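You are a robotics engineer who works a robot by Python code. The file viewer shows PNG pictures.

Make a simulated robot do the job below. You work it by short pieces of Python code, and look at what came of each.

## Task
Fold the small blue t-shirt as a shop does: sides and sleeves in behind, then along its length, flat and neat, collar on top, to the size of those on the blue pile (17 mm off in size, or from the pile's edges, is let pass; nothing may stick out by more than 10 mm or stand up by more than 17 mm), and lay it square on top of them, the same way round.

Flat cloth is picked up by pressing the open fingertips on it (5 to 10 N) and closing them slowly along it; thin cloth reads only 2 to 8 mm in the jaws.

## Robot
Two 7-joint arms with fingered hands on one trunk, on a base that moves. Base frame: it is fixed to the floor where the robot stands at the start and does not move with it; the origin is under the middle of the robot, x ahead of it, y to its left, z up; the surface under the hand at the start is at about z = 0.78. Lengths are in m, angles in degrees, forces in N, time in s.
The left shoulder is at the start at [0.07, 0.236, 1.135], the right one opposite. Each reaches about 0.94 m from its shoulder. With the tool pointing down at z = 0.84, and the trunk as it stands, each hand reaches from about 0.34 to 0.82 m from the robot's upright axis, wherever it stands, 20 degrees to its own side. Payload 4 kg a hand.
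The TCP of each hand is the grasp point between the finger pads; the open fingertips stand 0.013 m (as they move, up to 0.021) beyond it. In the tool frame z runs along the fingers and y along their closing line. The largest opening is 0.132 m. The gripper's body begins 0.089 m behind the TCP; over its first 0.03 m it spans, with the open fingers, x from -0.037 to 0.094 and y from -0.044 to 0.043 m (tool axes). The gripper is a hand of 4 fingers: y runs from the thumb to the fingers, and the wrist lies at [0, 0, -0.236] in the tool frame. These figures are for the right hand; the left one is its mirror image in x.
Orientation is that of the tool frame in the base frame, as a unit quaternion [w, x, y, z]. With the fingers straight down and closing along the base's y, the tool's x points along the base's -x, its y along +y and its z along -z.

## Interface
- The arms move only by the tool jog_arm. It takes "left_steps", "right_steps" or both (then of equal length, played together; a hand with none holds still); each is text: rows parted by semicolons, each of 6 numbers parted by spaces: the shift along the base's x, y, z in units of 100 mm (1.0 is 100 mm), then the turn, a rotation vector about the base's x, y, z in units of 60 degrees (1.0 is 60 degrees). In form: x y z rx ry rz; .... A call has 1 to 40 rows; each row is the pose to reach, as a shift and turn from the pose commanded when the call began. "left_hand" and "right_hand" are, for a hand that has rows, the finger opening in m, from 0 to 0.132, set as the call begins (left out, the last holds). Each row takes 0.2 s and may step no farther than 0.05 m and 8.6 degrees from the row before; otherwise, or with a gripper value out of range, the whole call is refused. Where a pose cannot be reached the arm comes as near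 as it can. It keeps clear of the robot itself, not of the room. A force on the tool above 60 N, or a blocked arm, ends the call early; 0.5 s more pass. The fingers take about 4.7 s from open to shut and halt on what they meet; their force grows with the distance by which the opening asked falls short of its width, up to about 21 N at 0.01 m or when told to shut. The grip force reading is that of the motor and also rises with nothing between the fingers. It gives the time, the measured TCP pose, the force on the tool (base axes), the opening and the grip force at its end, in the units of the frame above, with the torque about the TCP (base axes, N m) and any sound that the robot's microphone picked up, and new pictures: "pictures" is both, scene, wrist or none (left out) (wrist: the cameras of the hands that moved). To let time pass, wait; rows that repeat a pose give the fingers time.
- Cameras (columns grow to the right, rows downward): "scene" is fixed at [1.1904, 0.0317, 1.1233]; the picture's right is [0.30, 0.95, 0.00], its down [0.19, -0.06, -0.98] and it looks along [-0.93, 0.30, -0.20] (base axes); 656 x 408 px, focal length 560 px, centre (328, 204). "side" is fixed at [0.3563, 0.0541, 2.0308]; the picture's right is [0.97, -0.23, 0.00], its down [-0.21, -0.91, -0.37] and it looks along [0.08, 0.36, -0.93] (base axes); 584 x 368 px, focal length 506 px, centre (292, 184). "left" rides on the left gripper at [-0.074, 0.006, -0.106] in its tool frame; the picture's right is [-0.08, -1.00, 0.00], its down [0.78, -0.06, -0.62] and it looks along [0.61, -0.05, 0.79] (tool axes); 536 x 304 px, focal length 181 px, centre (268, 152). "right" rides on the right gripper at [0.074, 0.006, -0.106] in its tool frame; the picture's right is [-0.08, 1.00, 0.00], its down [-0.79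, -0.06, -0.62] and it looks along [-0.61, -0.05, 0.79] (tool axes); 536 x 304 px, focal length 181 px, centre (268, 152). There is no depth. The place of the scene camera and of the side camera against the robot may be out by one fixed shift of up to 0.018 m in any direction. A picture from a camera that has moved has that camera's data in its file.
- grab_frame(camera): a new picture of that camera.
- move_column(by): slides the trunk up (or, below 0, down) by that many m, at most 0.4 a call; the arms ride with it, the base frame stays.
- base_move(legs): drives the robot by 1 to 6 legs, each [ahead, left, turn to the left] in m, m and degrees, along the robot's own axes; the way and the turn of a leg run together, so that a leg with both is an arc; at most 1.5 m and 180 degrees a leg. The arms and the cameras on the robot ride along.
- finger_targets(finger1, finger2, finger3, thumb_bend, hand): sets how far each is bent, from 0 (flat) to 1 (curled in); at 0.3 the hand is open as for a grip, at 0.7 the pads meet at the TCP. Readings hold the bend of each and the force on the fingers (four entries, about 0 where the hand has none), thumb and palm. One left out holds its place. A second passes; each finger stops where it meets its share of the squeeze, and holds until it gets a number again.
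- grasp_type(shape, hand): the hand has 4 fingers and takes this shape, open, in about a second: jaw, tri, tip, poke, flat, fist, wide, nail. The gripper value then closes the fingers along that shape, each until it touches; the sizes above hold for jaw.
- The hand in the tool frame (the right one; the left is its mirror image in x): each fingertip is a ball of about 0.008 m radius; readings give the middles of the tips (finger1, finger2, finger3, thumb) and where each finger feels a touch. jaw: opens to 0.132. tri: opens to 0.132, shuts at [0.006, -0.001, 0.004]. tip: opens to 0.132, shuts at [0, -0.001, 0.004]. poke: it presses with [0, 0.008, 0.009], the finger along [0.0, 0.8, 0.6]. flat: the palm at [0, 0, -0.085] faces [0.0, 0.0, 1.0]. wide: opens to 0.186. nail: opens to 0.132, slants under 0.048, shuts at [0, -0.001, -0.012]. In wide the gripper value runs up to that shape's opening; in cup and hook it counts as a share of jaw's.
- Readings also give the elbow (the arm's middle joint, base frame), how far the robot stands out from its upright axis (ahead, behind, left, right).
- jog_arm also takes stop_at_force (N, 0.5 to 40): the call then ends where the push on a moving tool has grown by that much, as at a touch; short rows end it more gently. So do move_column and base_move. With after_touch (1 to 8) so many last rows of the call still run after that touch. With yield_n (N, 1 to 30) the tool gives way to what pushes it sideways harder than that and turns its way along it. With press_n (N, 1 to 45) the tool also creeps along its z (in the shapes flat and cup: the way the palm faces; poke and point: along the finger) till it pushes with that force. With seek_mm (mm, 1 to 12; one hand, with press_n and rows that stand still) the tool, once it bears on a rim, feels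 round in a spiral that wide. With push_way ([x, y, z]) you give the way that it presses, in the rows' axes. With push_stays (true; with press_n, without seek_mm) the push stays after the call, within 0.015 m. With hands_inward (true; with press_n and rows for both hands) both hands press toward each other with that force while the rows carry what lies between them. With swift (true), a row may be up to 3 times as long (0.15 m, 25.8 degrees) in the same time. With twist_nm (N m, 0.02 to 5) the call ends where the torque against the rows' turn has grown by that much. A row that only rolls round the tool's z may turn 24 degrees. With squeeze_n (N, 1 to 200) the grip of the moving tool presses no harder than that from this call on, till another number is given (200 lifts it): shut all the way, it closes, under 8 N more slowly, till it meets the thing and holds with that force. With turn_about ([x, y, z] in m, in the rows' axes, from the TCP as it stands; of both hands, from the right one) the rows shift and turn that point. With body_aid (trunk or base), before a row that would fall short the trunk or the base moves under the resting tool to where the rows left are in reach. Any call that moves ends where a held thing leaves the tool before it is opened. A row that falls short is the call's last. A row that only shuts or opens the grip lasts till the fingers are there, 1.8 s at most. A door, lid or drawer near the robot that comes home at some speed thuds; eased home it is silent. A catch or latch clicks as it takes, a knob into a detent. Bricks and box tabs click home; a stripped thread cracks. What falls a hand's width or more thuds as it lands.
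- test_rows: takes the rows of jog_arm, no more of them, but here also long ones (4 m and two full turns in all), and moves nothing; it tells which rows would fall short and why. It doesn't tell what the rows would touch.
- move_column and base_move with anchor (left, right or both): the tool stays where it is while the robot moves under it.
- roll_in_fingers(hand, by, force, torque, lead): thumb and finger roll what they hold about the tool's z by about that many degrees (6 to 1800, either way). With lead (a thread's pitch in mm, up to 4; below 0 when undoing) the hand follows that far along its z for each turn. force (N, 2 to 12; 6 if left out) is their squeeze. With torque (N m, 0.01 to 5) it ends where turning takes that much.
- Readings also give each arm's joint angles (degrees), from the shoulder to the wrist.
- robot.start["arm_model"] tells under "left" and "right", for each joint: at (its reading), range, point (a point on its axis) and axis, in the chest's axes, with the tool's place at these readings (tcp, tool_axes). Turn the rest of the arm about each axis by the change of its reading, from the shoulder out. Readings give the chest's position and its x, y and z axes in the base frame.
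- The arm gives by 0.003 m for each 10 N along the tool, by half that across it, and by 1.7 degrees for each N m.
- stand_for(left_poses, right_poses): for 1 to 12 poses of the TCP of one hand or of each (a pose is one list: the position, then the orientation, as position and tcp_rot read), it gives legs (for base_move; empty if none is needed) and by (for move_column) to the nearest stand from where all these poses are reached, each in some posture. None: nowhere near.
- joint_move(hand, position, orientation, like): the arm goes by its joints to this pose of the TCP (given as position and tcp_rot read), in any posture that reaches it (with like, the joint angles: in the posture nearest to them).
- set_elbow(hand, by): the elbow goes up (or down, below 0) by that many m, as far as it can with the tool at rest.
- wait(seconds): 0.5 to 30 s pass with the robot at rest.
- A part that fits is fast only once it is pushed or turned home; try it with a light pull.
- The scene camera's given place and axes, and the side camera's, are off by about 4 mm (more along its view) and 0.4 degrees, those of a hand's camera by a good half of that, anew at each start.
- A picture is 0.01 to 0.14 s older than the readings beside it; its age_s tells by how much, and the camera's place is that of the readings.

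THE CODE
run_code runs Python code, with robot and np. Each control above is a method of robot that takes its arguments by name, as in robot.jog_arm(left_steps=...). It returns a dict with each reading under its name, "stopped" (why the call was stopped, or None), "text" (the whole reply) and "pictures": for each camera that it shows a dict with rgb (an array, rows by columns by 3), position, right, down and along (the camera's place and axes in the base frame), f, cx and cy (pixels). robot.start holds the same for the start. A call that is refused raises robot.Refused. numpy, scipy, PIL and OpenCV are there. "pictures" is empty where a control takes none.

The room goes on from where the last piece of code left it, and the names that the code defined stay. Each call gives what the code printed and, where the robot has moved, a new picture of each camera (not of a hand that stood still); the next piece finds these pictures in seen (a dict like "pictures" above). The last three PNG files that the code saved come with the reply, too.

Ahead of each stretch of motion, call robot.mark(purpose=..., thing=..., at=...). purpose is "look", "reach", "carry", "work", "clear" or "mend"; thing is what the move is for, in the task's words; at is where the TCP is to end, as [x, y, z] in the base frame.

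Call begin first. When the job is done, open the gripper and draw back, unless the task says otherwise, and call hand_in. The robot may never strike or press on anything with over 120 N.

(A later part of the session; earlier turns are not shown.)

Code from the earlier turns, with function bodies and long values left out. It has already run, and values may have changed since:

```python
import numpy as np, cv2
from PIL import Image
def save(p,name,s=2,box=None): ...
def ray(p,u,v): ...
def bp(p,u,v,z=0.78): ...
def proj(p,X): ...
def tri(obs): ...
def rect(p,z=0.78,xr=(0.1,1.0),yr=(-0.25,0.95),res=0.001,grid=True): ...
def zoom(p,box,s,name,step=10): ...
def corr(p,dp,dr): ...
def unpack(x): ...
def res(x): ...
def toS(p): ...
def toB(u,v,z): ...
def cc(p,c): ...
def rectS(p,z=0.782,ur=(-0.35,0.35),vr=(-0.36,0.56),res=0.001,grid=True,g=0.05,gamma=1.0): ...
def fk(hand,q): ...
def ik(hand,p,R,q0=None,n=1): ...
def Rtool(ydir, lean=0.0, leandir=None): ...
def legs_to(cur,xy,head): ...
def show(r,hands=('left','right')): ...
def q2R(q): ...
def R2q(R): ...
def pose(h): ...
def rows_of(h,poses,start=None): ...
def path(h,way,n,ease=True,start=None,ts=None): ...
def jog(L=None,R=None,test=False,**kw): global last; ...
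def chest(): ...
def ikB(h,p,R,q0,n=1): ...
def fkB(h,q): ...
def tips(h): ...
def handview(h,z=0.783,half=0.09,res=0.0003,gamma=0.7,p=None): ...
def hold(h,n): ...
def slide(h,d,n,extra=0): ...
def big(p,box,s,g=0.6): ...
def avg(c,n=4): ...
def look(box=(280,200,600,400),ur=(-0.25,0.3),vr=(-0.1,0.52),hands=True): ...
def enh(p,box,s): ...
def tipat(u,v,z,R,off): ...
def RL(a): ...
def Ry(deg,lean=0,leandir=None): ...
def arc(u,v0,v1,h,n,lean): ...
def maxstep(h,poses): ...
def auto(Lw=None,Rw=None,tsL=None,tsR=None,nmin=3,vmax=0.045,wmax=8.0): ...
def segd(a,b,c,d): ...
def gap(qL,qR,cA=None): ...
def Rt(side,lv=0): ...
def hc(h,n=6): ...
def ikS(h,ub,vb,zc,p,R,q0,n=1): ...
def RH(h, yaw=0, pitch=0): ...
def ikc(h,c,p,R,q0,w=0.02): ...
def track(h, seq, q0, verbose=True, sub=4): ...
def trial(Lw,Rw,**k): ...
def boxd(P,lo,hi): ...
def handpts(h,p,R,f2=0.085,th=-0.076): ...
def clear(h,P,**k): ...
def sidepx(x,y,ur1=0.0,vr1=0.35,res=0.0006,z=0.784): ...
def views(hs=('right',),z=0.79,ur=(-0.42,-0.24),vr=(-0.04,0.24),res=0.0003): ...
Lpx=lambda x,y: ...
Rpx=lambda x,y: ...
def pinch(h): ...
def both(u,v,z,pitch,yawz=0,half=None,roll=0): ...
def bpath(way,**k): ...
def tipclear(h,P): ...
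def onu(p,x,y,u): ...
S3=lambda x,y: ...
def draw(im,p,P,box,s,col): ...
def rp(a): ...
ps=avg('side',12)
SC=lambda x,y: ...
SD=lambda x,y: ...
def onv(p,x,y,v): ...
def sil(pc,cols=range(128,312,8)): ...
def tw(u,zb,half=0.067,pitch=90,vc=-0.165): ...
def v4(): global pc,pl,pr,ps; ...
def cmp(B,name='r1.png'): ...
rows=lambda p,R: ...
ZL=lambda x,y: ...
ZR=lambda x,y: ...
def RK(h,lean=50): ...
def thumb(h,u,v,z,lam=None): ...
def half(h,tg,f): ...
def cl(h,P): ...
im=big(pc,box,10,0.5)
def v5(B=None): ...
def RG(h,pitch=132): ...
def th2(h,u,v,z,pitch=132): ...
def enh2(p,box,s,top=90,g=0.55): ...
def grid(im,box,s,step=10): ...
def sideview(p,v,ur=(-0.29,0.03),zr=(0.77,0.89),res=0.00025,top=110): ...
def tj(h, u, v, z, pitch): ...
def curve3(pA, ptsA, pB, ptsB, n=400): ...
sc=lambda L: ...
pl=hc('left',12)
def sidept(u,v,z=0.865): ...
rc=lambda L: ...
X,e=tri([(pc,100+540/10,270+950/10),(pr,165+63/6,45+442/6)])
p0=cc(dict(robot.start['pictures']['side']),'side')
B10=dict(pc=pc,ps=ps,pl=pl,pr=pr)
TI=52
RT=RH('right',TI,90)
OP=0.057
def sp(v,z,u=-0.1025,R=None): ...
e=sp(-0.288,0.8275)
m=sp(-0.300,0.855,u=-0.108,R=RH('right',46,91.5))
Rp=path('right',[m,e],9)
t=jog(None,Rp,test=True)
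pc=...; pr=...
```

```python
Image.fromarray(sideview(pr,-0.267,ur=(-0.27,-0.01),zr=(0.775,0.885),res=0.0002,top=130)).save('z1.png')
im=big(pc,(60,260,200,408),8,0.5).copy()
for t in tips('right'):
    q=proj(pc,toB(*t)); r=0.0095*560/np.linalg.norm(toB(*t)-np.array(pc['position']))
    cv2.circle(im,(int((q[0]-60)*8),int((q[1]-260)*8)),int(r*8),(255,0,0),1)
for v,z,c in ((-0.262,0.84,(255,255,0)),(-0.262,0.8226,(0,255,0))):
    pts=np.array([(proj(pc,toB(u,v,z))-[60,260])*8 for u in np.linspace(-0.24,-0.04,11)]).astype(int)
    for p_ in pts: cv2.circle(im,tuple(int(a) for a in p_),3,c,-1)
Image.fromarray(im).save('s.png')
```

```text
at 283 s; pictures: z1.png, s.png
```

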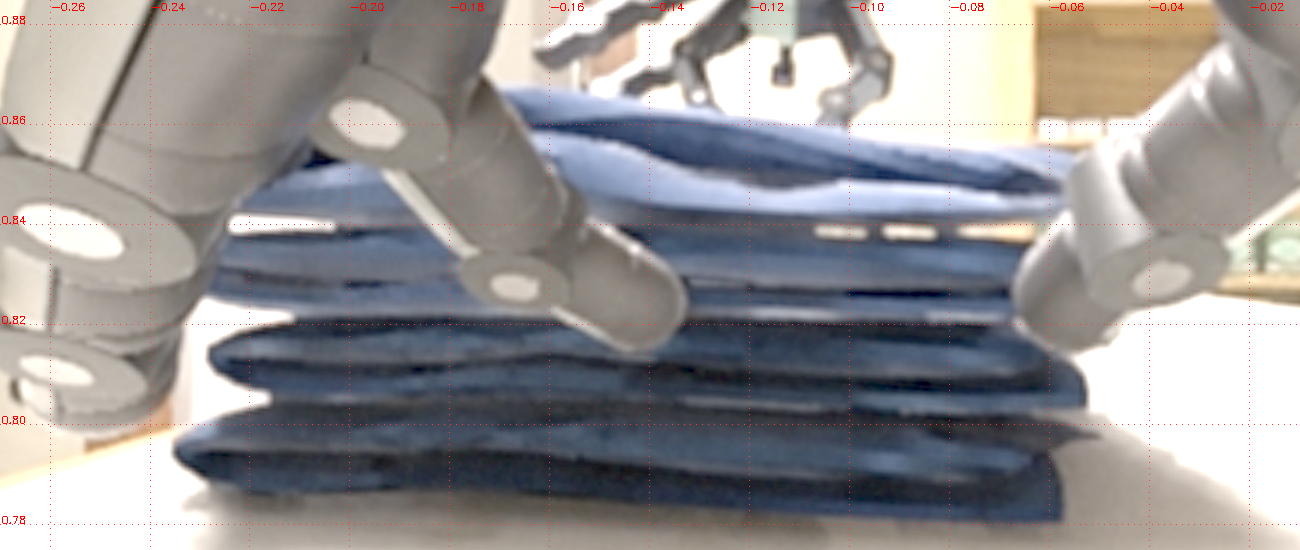

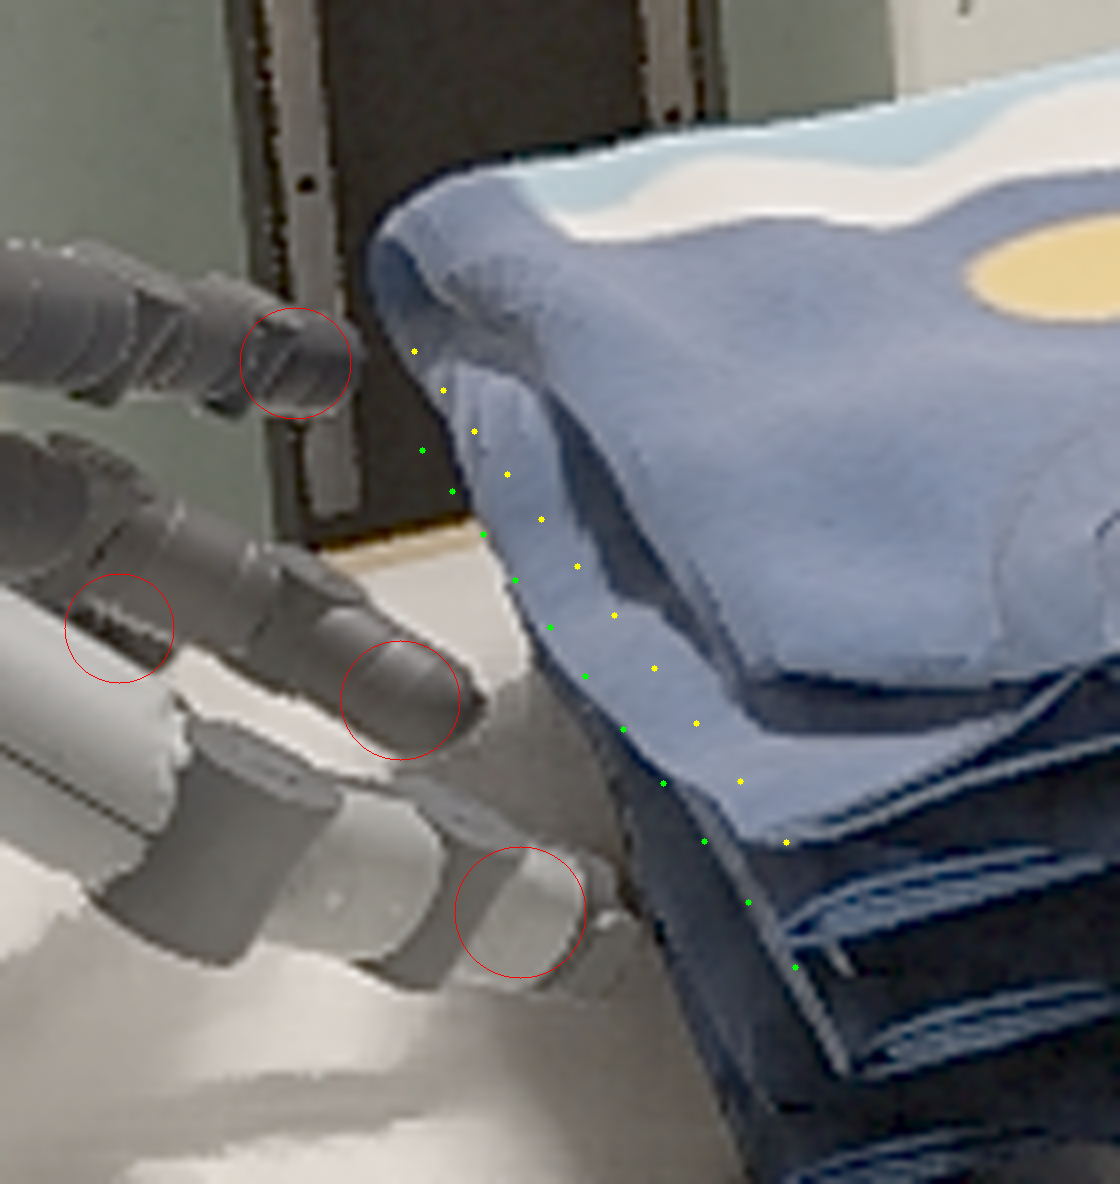

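```python
way=[sp(-0.286,0.838),sp(-0.281,0.843),sp(-0.277,0.849),sp(-0.272,0.854),sp(-0.267,0.856)]
Rp=path('right',way,9)
t=jog(None,Rp,test=True)
def v5():
    global pc,pr,ps
    pc=avg('scene',20); pr=hc('right',8); ps=avg('side',8)
    Image.fromarray(big(pc,(70,240,330,408),5,0.5)).save('s.png')
    Image.fromarray(big(pr,(60,40,536,220),3,0.5)).save('z1.png')
    Image.fromarray(rectS(ps,z=0.865,res=0.0003,ur=(-0.27,0.02),vr=(-0.29,-0.05),g=0.02,gamma=0.7)).save('r1.png')
if 'fall short' not in t['text']:
    robot.mark(purpose='work',thing='small blue t-shirt',at=list(way[-1][0]))
    jog(None,Rp,stop_at_force=4)
    print(np.round(tips('right'),4))
    v5()
```

```text
every row is in reach
right fingertips at the last pose, as now bent (base frame): [[0.48, -0.042, 0.849], [0.536, 0.002, 0.856], [0.471, -0.015, 0.885], [0.607, 0.021, 0.857]]
t 285.6 stopped None base [0.0707, -0.0148, 16.1] chest [0.0704, -0.0145, 1.217]
left S [-0.1254 -0.043   0.8935] F [-0.1, 0.0, 0.2] w 0.0235 gf 0.0 ff [0.0, 0.1, 0.0, 0.0, 0.0, 0.1] q [106.3, 47.9, -123.0, 112.8, -39.2, 20.8, -21.1]
right S [-0.1029 -0.2701  0.8588] F [0.1, 0.0, -0.4] w 0.0567 gf 0.1 ff [0.0, 0.0, 0.1, 0.0, 0.0, 0.0] q [90.5, 58.1, -119.9, 106.2, -21.4, 26.8, -36.0]
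[[-0.2053 -0.2937  0.848 ]
 [-0.1392 -0.2665  0.8557]
 [-0.2058 -0.2652  0.8843]
 [-0.0649 -0.2677  0.8567]]
at 286 s; pictures: scene, right, side, s.png, z1.png, r1.png
```

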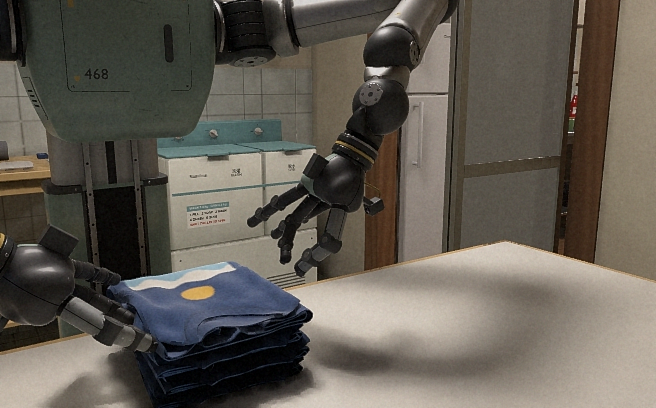

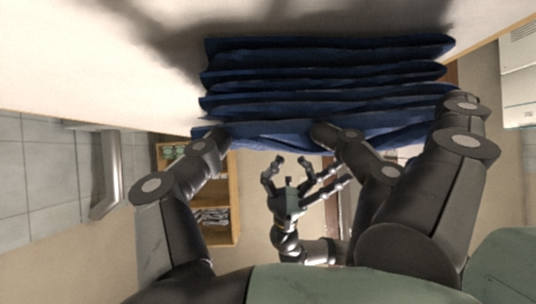

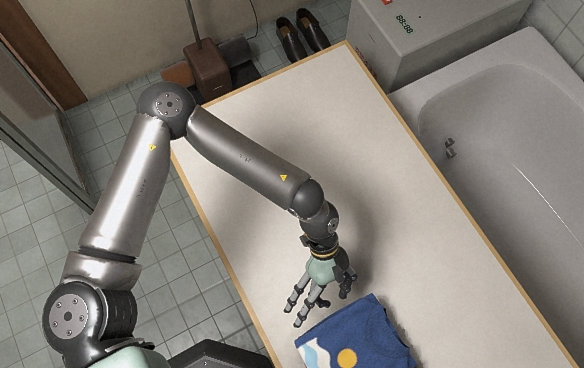

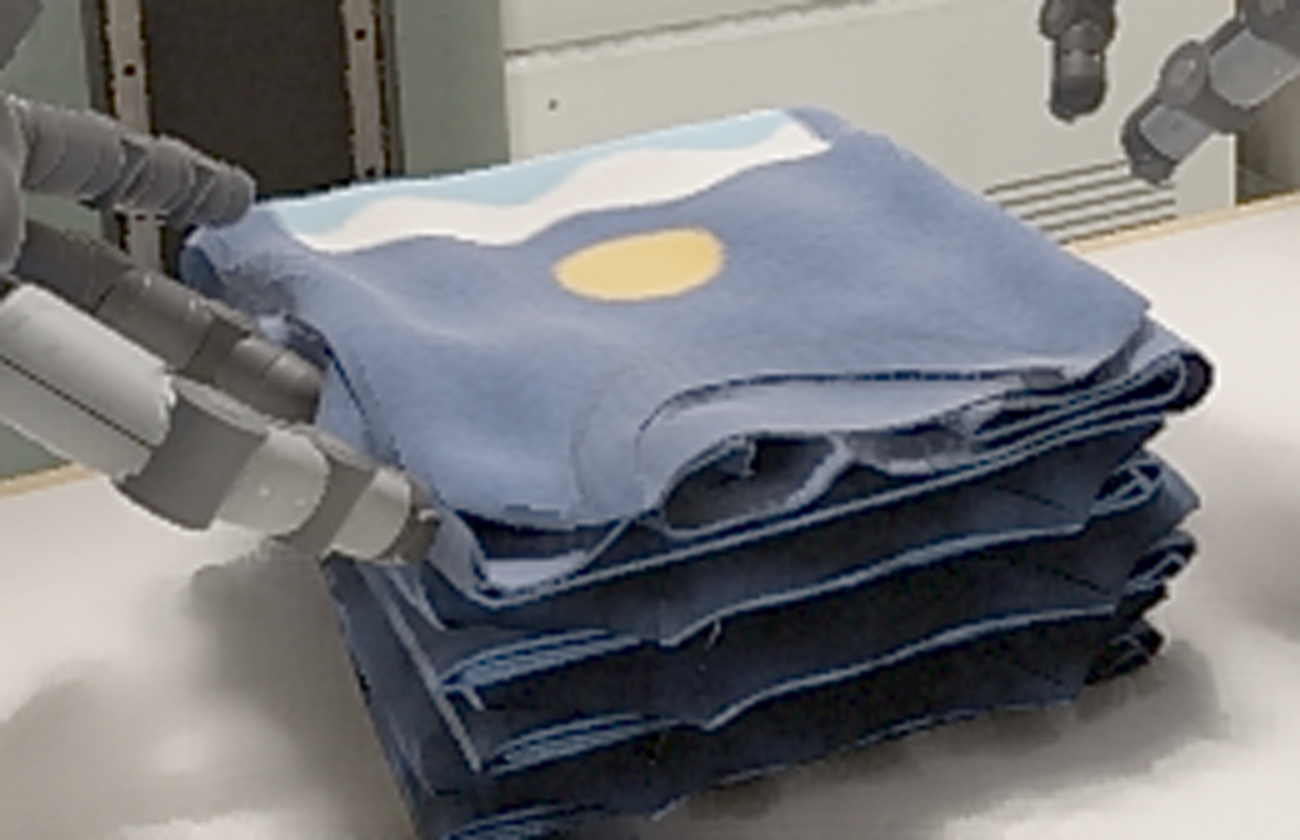

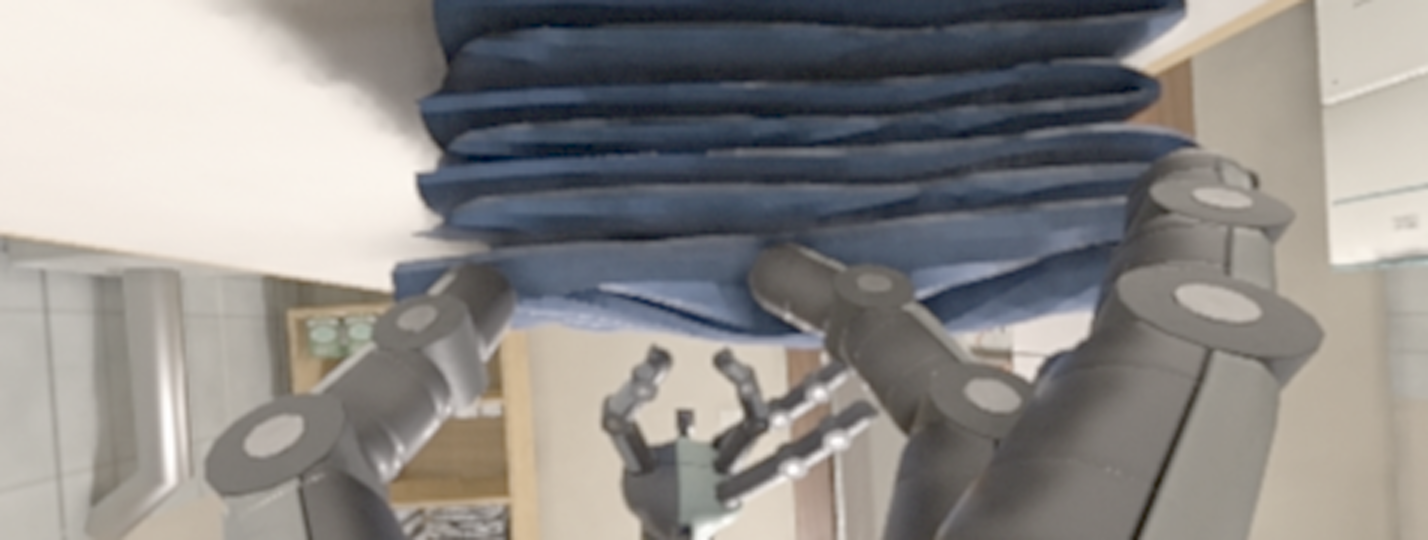

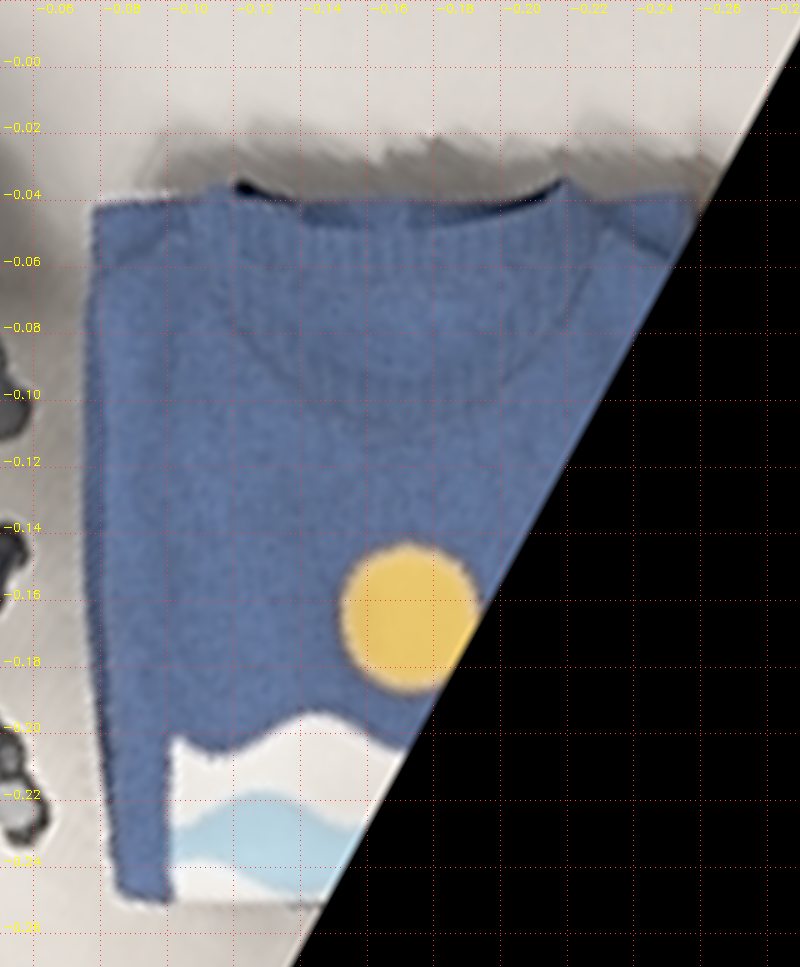

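```python
pc=avg('scene',40)
Image.fromarray(big(pc,(115,290,235,380),12,0.45)).save('s.png')
Image.fromarray(sideview(pr,-0.257,ur=(-0.27,-0.01),zr=(0.775,0.885),res=0.0002,top=130)).save('z1.png')
```

```text
at 286 s; pictures: s.png, z1.png
```

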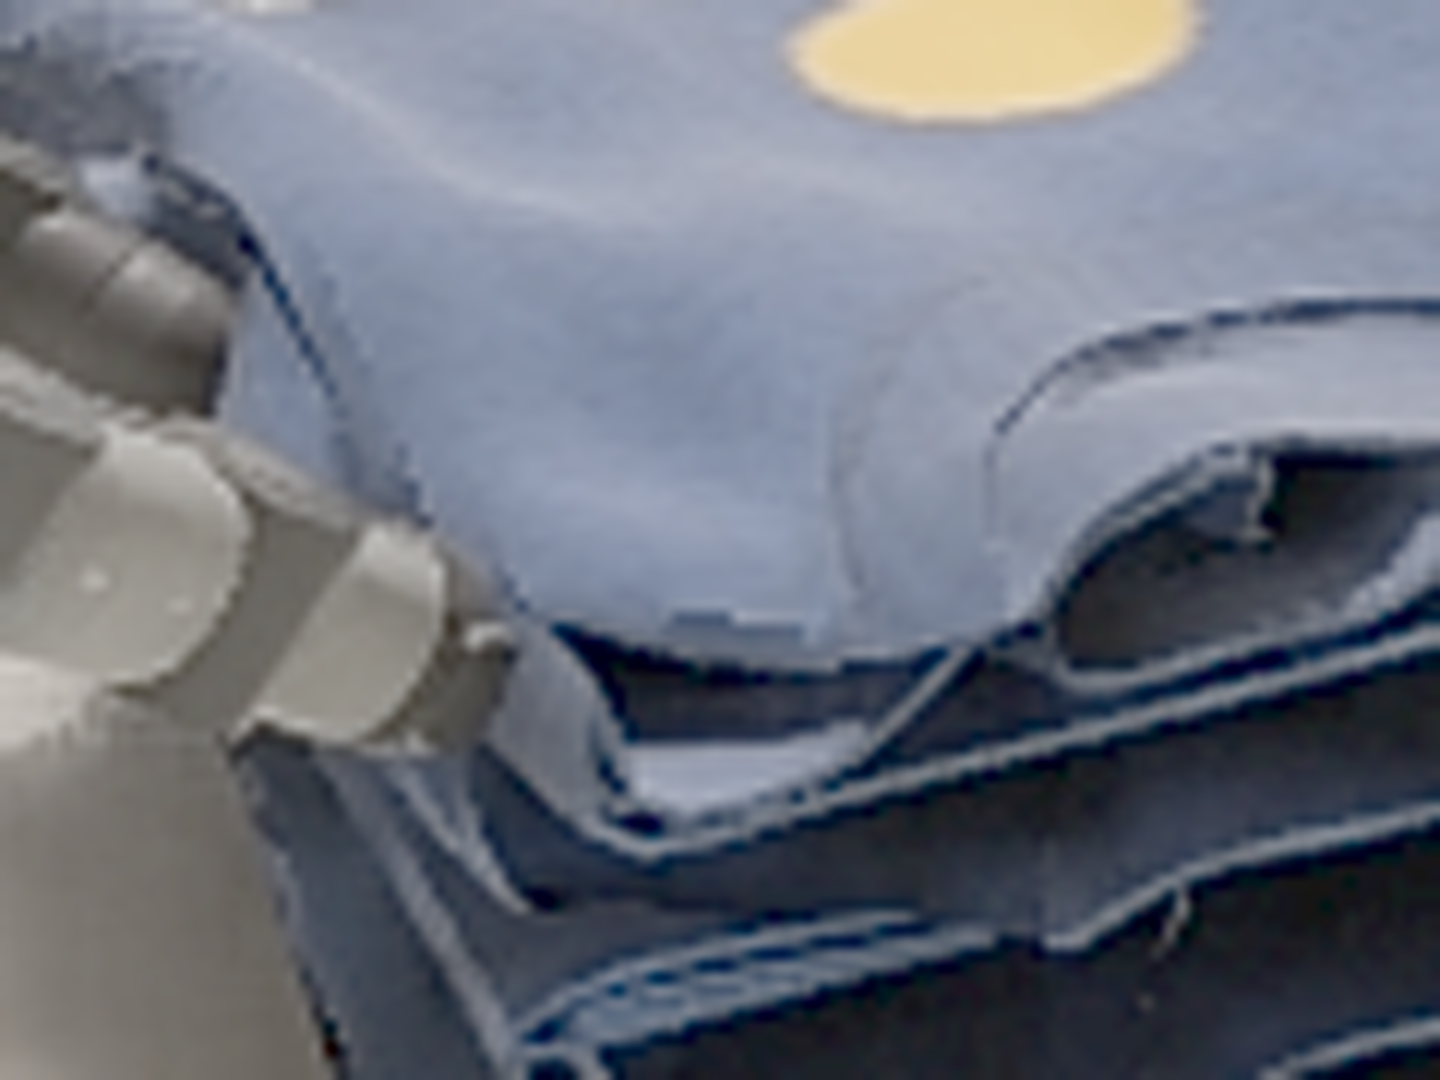

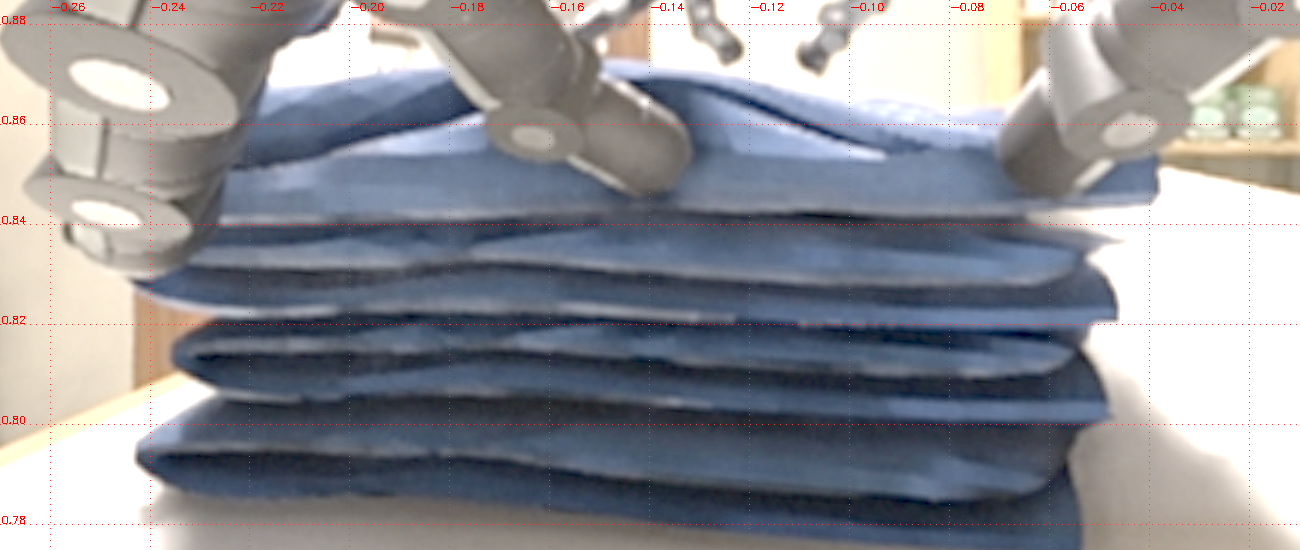

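```python
B11=dict(pc=pc,ps=ps,pl=pl,pr=pr)
way=[sp(-0.260,0.8558)]
Rp=path('right',way,3)
t=jog(None,Rp,test=True)
if 'fall short' not in t['text']:
    robot.mark(purpose='work',thing='small blue t-shirt',at=list(way[-1][0]))
    jog(None,Rp,stop_at_force=4)
    print(np.round(tips('right'),4))
    v5()
    Image.fromarray(sideview(pr,-0.252,ur=(-0.27,-0.01),zr=(0.775,0.895),res=0.0002,top=130)).save('z1.png')
```

```text
every row is in reach
right fingertips at the last pose, as now bent (base frame): [[0.478, -0.036, 0.848], [0.534, 0.008, 0.856], [0.47, -0.009, 0.885], [0.606, 0.027, 0.857]]
t 286.5 stopped None base [0.0707, -0.0148, 16.1] chest [0.0704, -0.0144, 1.217]
left S [-0.1254 -0.043   0.8935] F [0.0, 0.0, 0.3] w 0.0235 gf 0.1 ff [0.0, 0.0, 0.0, 0.0, 0.1, 0.1] q [106.3, 47.9, -123.0, 112.8, -39.2, 20.8, -21.1]
right S [-0.1029 -0.2635  0.859 ] F [-0.3, -0.4, 0.1] w 0.0567 gf 0.0 ff [0.1, 0.0, 0.0, 0.0, 0.0, 0.0] q [90.1, 57.4, -119.6, 106.3, -21.2, 26.2, -35.5]
[[-0.2052 -0.2873  0.8481]
 [-0.1392 -0.2601  0.8559]
 [-0.2058 -0.2588  0.8844]
 [-0.0649 -0.2611  0.8569]]
at 287 s; pictures: scene, right, side, s.png, r1.png, z1.png
```

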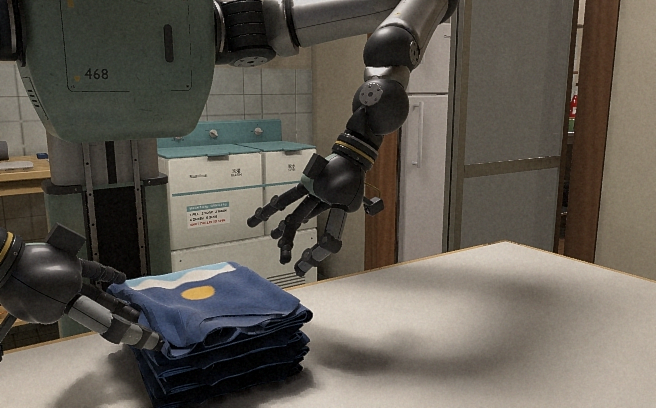

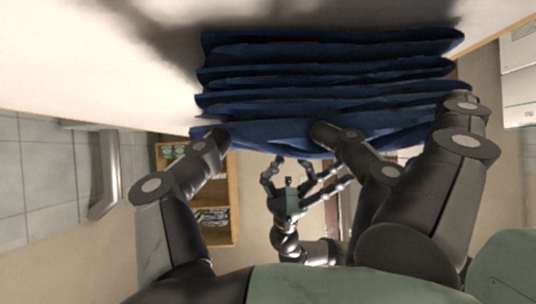

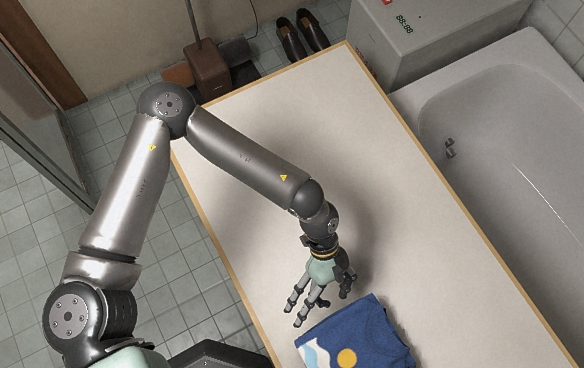

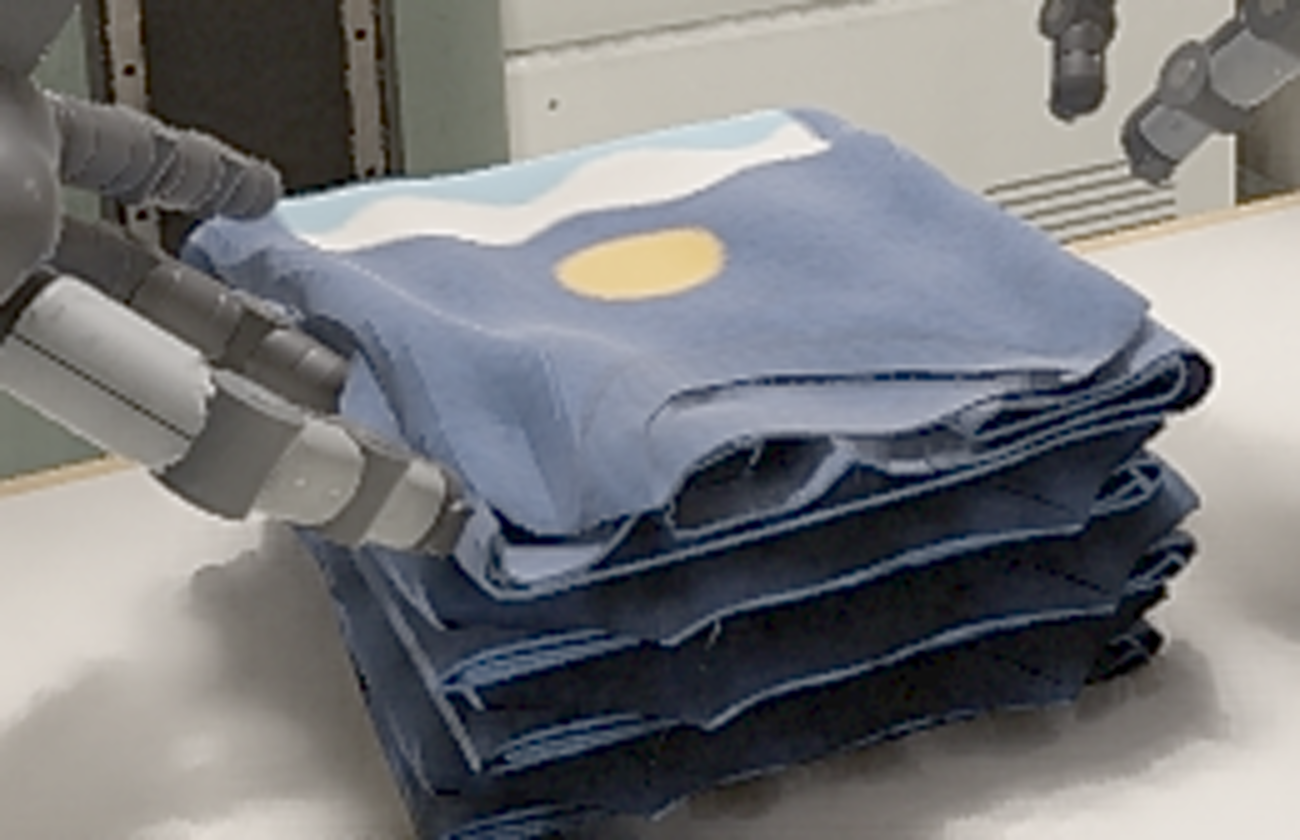

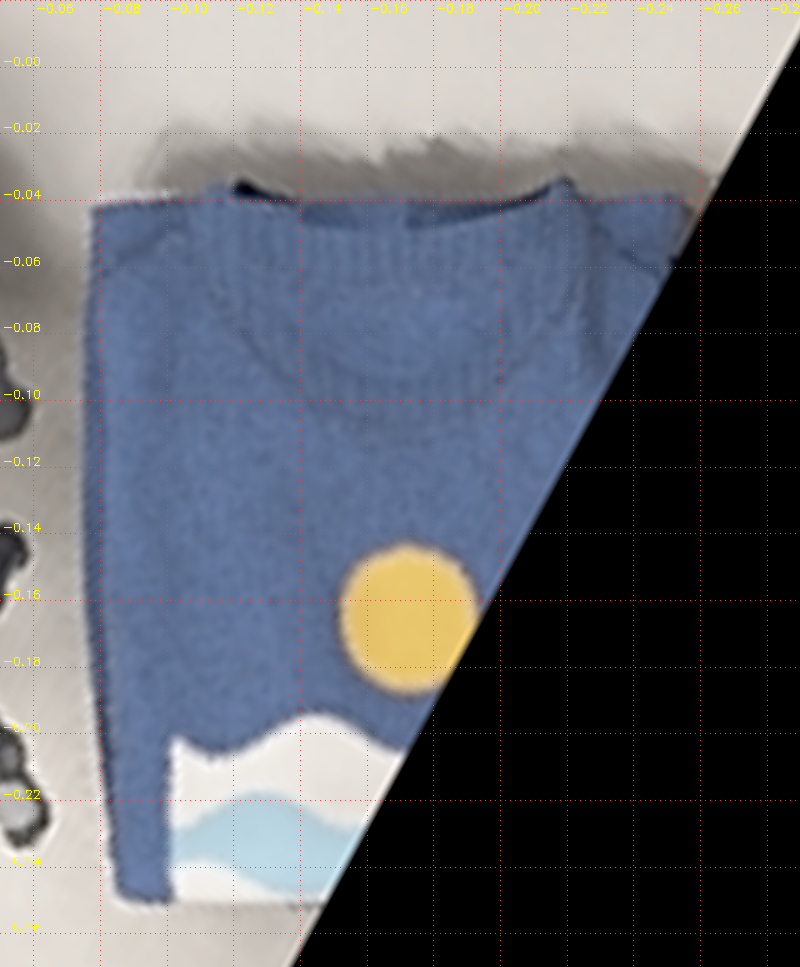

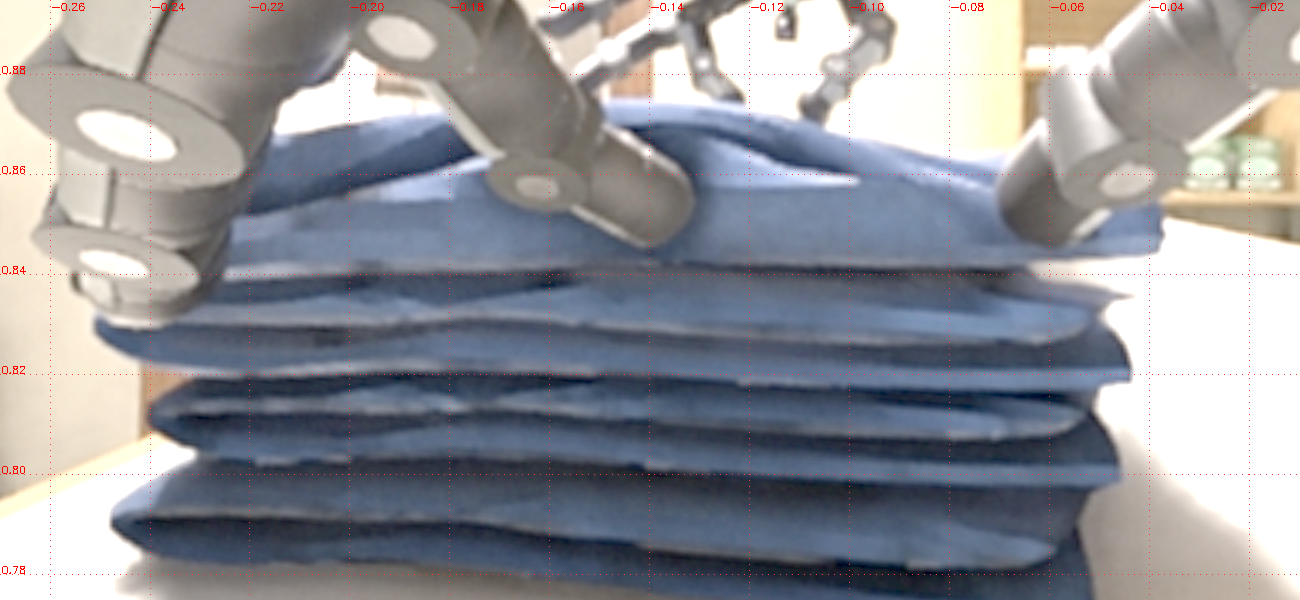

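```python
B12=dict(pc=pc,ps=ps,pl=pl,pr=pr)
way=[sp(-0.275,0.857),sp(-0.298,0.866)]
Rp=path('right',way,7)
t=jog(None,Rp,test=True)
if 'fall short' not in t['text']:
    robot.mark(purpose='clear',thing='small blue t-shirt',at=list(way[-1][0]))
    jog(None,Rp)
    print(np.round(tips('right'),4))
    v5()
    Image.fromarray(sideview(pr,-0.262,ur=(-0.27,-0.01),zr=(0.775,0.895),res=0.0002,top=130)).save('z1.png')
```

```text
every row is in reach
right fingertips at the last pose, as now bent (base frame): [[0.489, -0.073, 0.859], [0.545, -0.028, 0.866], [0.48, -0.046, 0.895], [0.617, -0.01, 0.867]]
t 288.4 stopped None base [0.0707, -0.0148, 16.1] chest [0.0704, -0.0145, 1.217]
left S [-0.1254 -0.043   0.8934] F [-0.1, -0.1, 0.3] w 0.0235 gf 0.0 ff [0.0, 0.0, 0.1, 0.1, 0.0, 0.0] q [106.3, 47.9, -123.0, 112.8, -39.2, 20.8, -21.1]
right S [-0.1017 -0.3022  0.8691] F [-0.5, -0.2, 0.0] w 0.0567 gf 0.1 ff [0.0, 0.0, 0.1, 0.0, 0.1, 0.0] q [92.7, 61.7, -120.1, 105.8, -24.9, 30.1, -38.5]
[[-0.204  -0.326   0.8585]
 [-0.138  -0.2987  0.8659]
 [-0.2046 -0.2971  0.8945]
 [-0.0637 -0.2998  0.8669]]
at 288 s; pictures: scene, right, side, s.png, r1.png, z1.png
```

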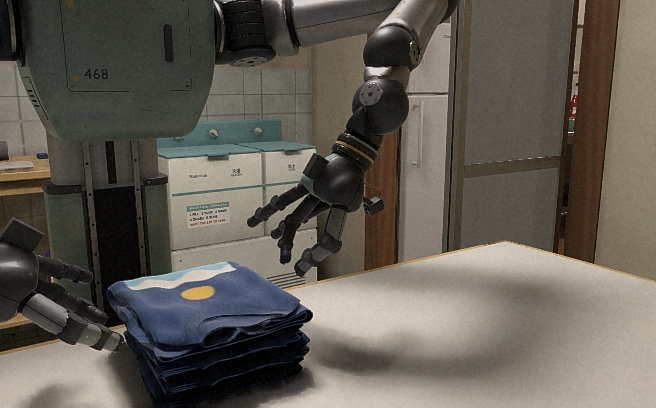

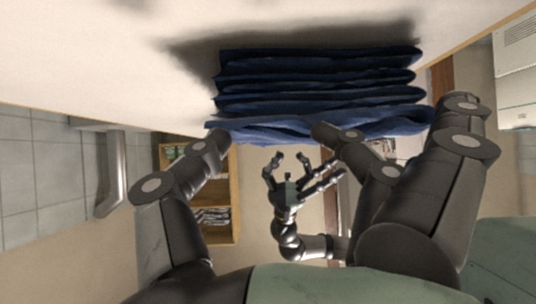

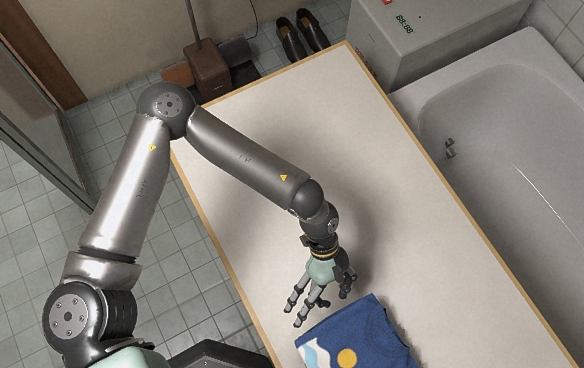

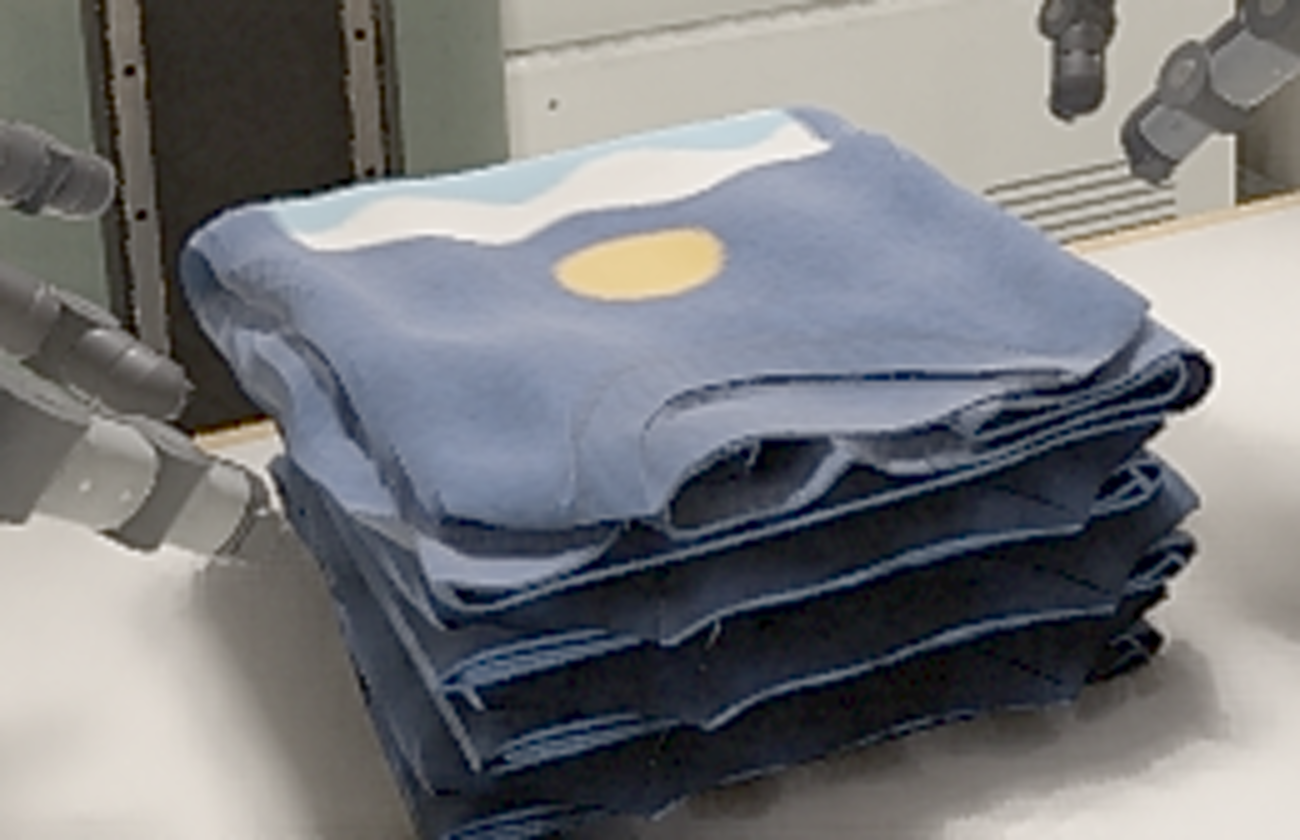

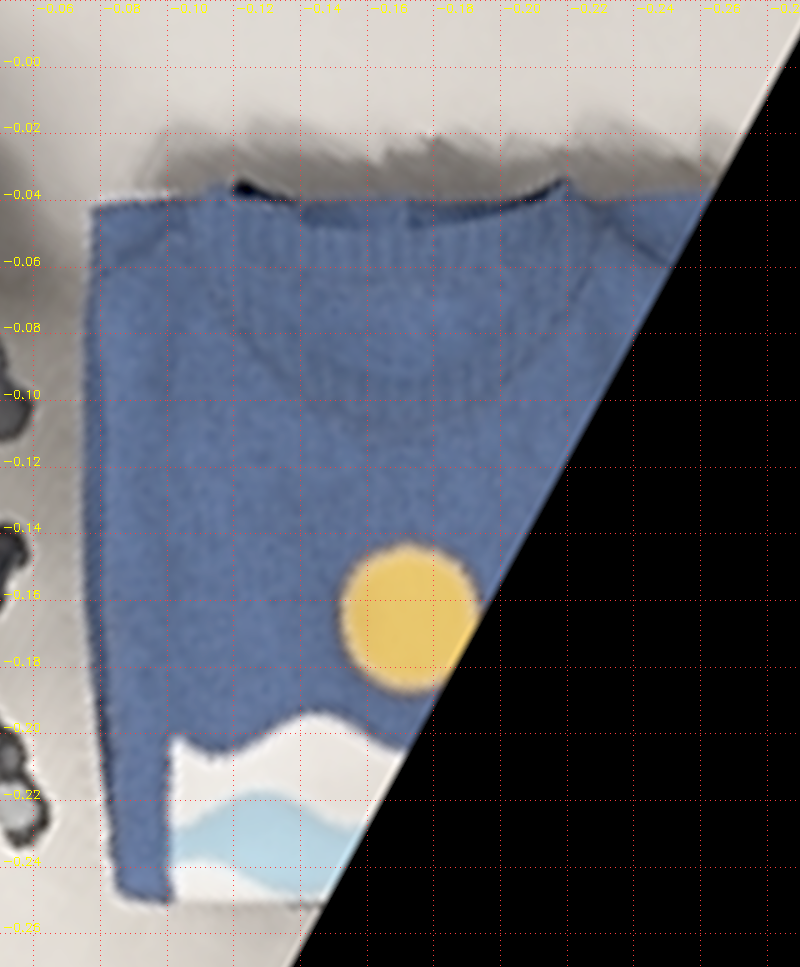

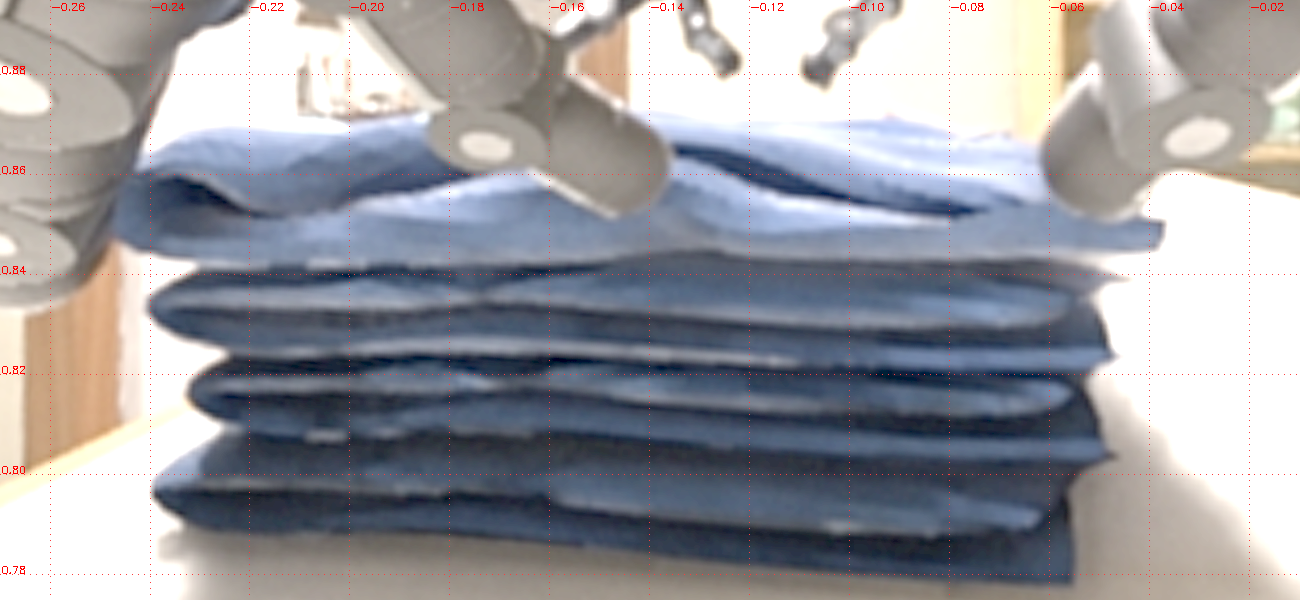

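```python
pc=avg('scene',40)
def ov(p):
    im=big(p,(100,270,180,390),9,0.5).copy()
    for v,z,c in ((-0.262,0.848,(255,255,0)),(-0.272,0.848,(255,0,0)),(-0.258,0.862,(0,255,0))):
        for u in np.linspace(-0.24,-0.04,11):
            q=(proj(p,toB(u,v,z))-[100,270])*9; cv2.circle(im,(int(q[0]),int(q[1])),3,c,-1)
    return im
Image.fromarray(np.hstack([ov(B10['pc']),ov(pc)])).save('s.png')
```

```text
at 288 s; pictures: s.png
```

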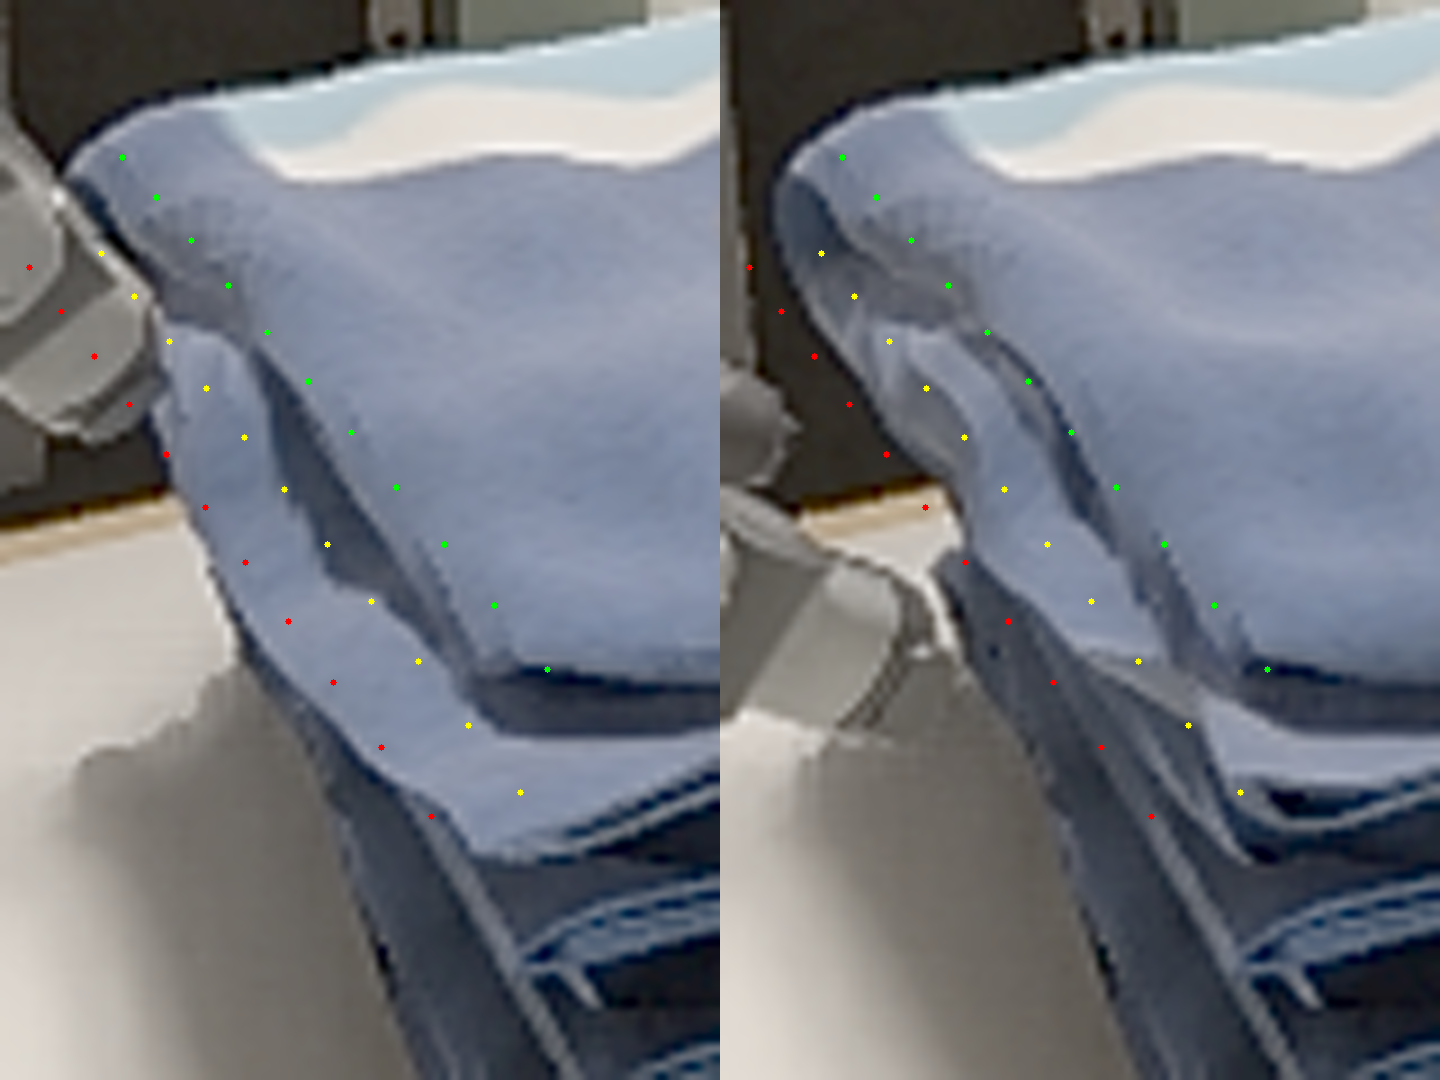

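```python
B13=dict(pc=pc,ps=ps,pl=pl,pr=pr)
u0=-0.108
way=[sp(-0.292,0.848,u=-0.106),sp(-0.284,0.8445,u=u0),sp(-0.277,0.8495,u=u0),sp(-0.271,0.8545,u=u0),sp(-0.2585,0.856,u=u0)]
Rp=path('right',way,12,ts=[0,0.36,0.52,0.66,0.78,1],ease=False)
t=jog(None,Rp,test=True)
if 'fall short' not in t['text']:
    robot.mark(purpose='work',thing='small blue t-shirt',at=list(way[-1][0]))
    jog(None,Rp,right_hand=0.025,stop_at_force=4)
    print(np.round(tips('right'),4))
    v5()
    Image.fromarray(sideview(pr,-0.252,ur=(-0.27,-0.01),zr=(0.775,0.895),res=0.0002,top=130)).save('z1.png')
```

```text
every row is in reach
right fingertips at the last pose, as now bent (base frame): [[0.472, -0.036, 0.848], [0.528, 0.008, 0.856], [0.464, -0.009, 0.885], [0.6, 0.027, 0.857]]
t 291.3 stopped None base [0.0707, -0.0148, 16.1] chest [0.0704, -0.0145, 1.217]
left S [-0.1256 -0.0431  0.8935] F [0.1, 0.1, 0.2] w 0.0235 gf 0.1 ff [0.1, 0.1, 0.0, 0.0, 0.0, 0.1] q [106.3, 47.9, -123.0, 112.8, -39.2, 20.8, -21.1]
right S [-0.1082 -0.2629  0.8595] F [0.0, -0.4, 0.5] w 0.0251 gf 0.1 ff [0.0, 0.0, 0.0, 0.0, 0.1, 0.0] q [89.0, 58.2, -118.0, 107.3, -22.2, 25.6, -35.9]
[[-0.2087 -0.2844  0.8483]
 [-0.1275 -0.2597  0.8566]
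 [-0.2101 -0.2588  0.8858]
 [-0.0863 -0.2604  0.8585]]
at 291 s; pictures: scene, right, side, s.png, r1.png, z1.png
```

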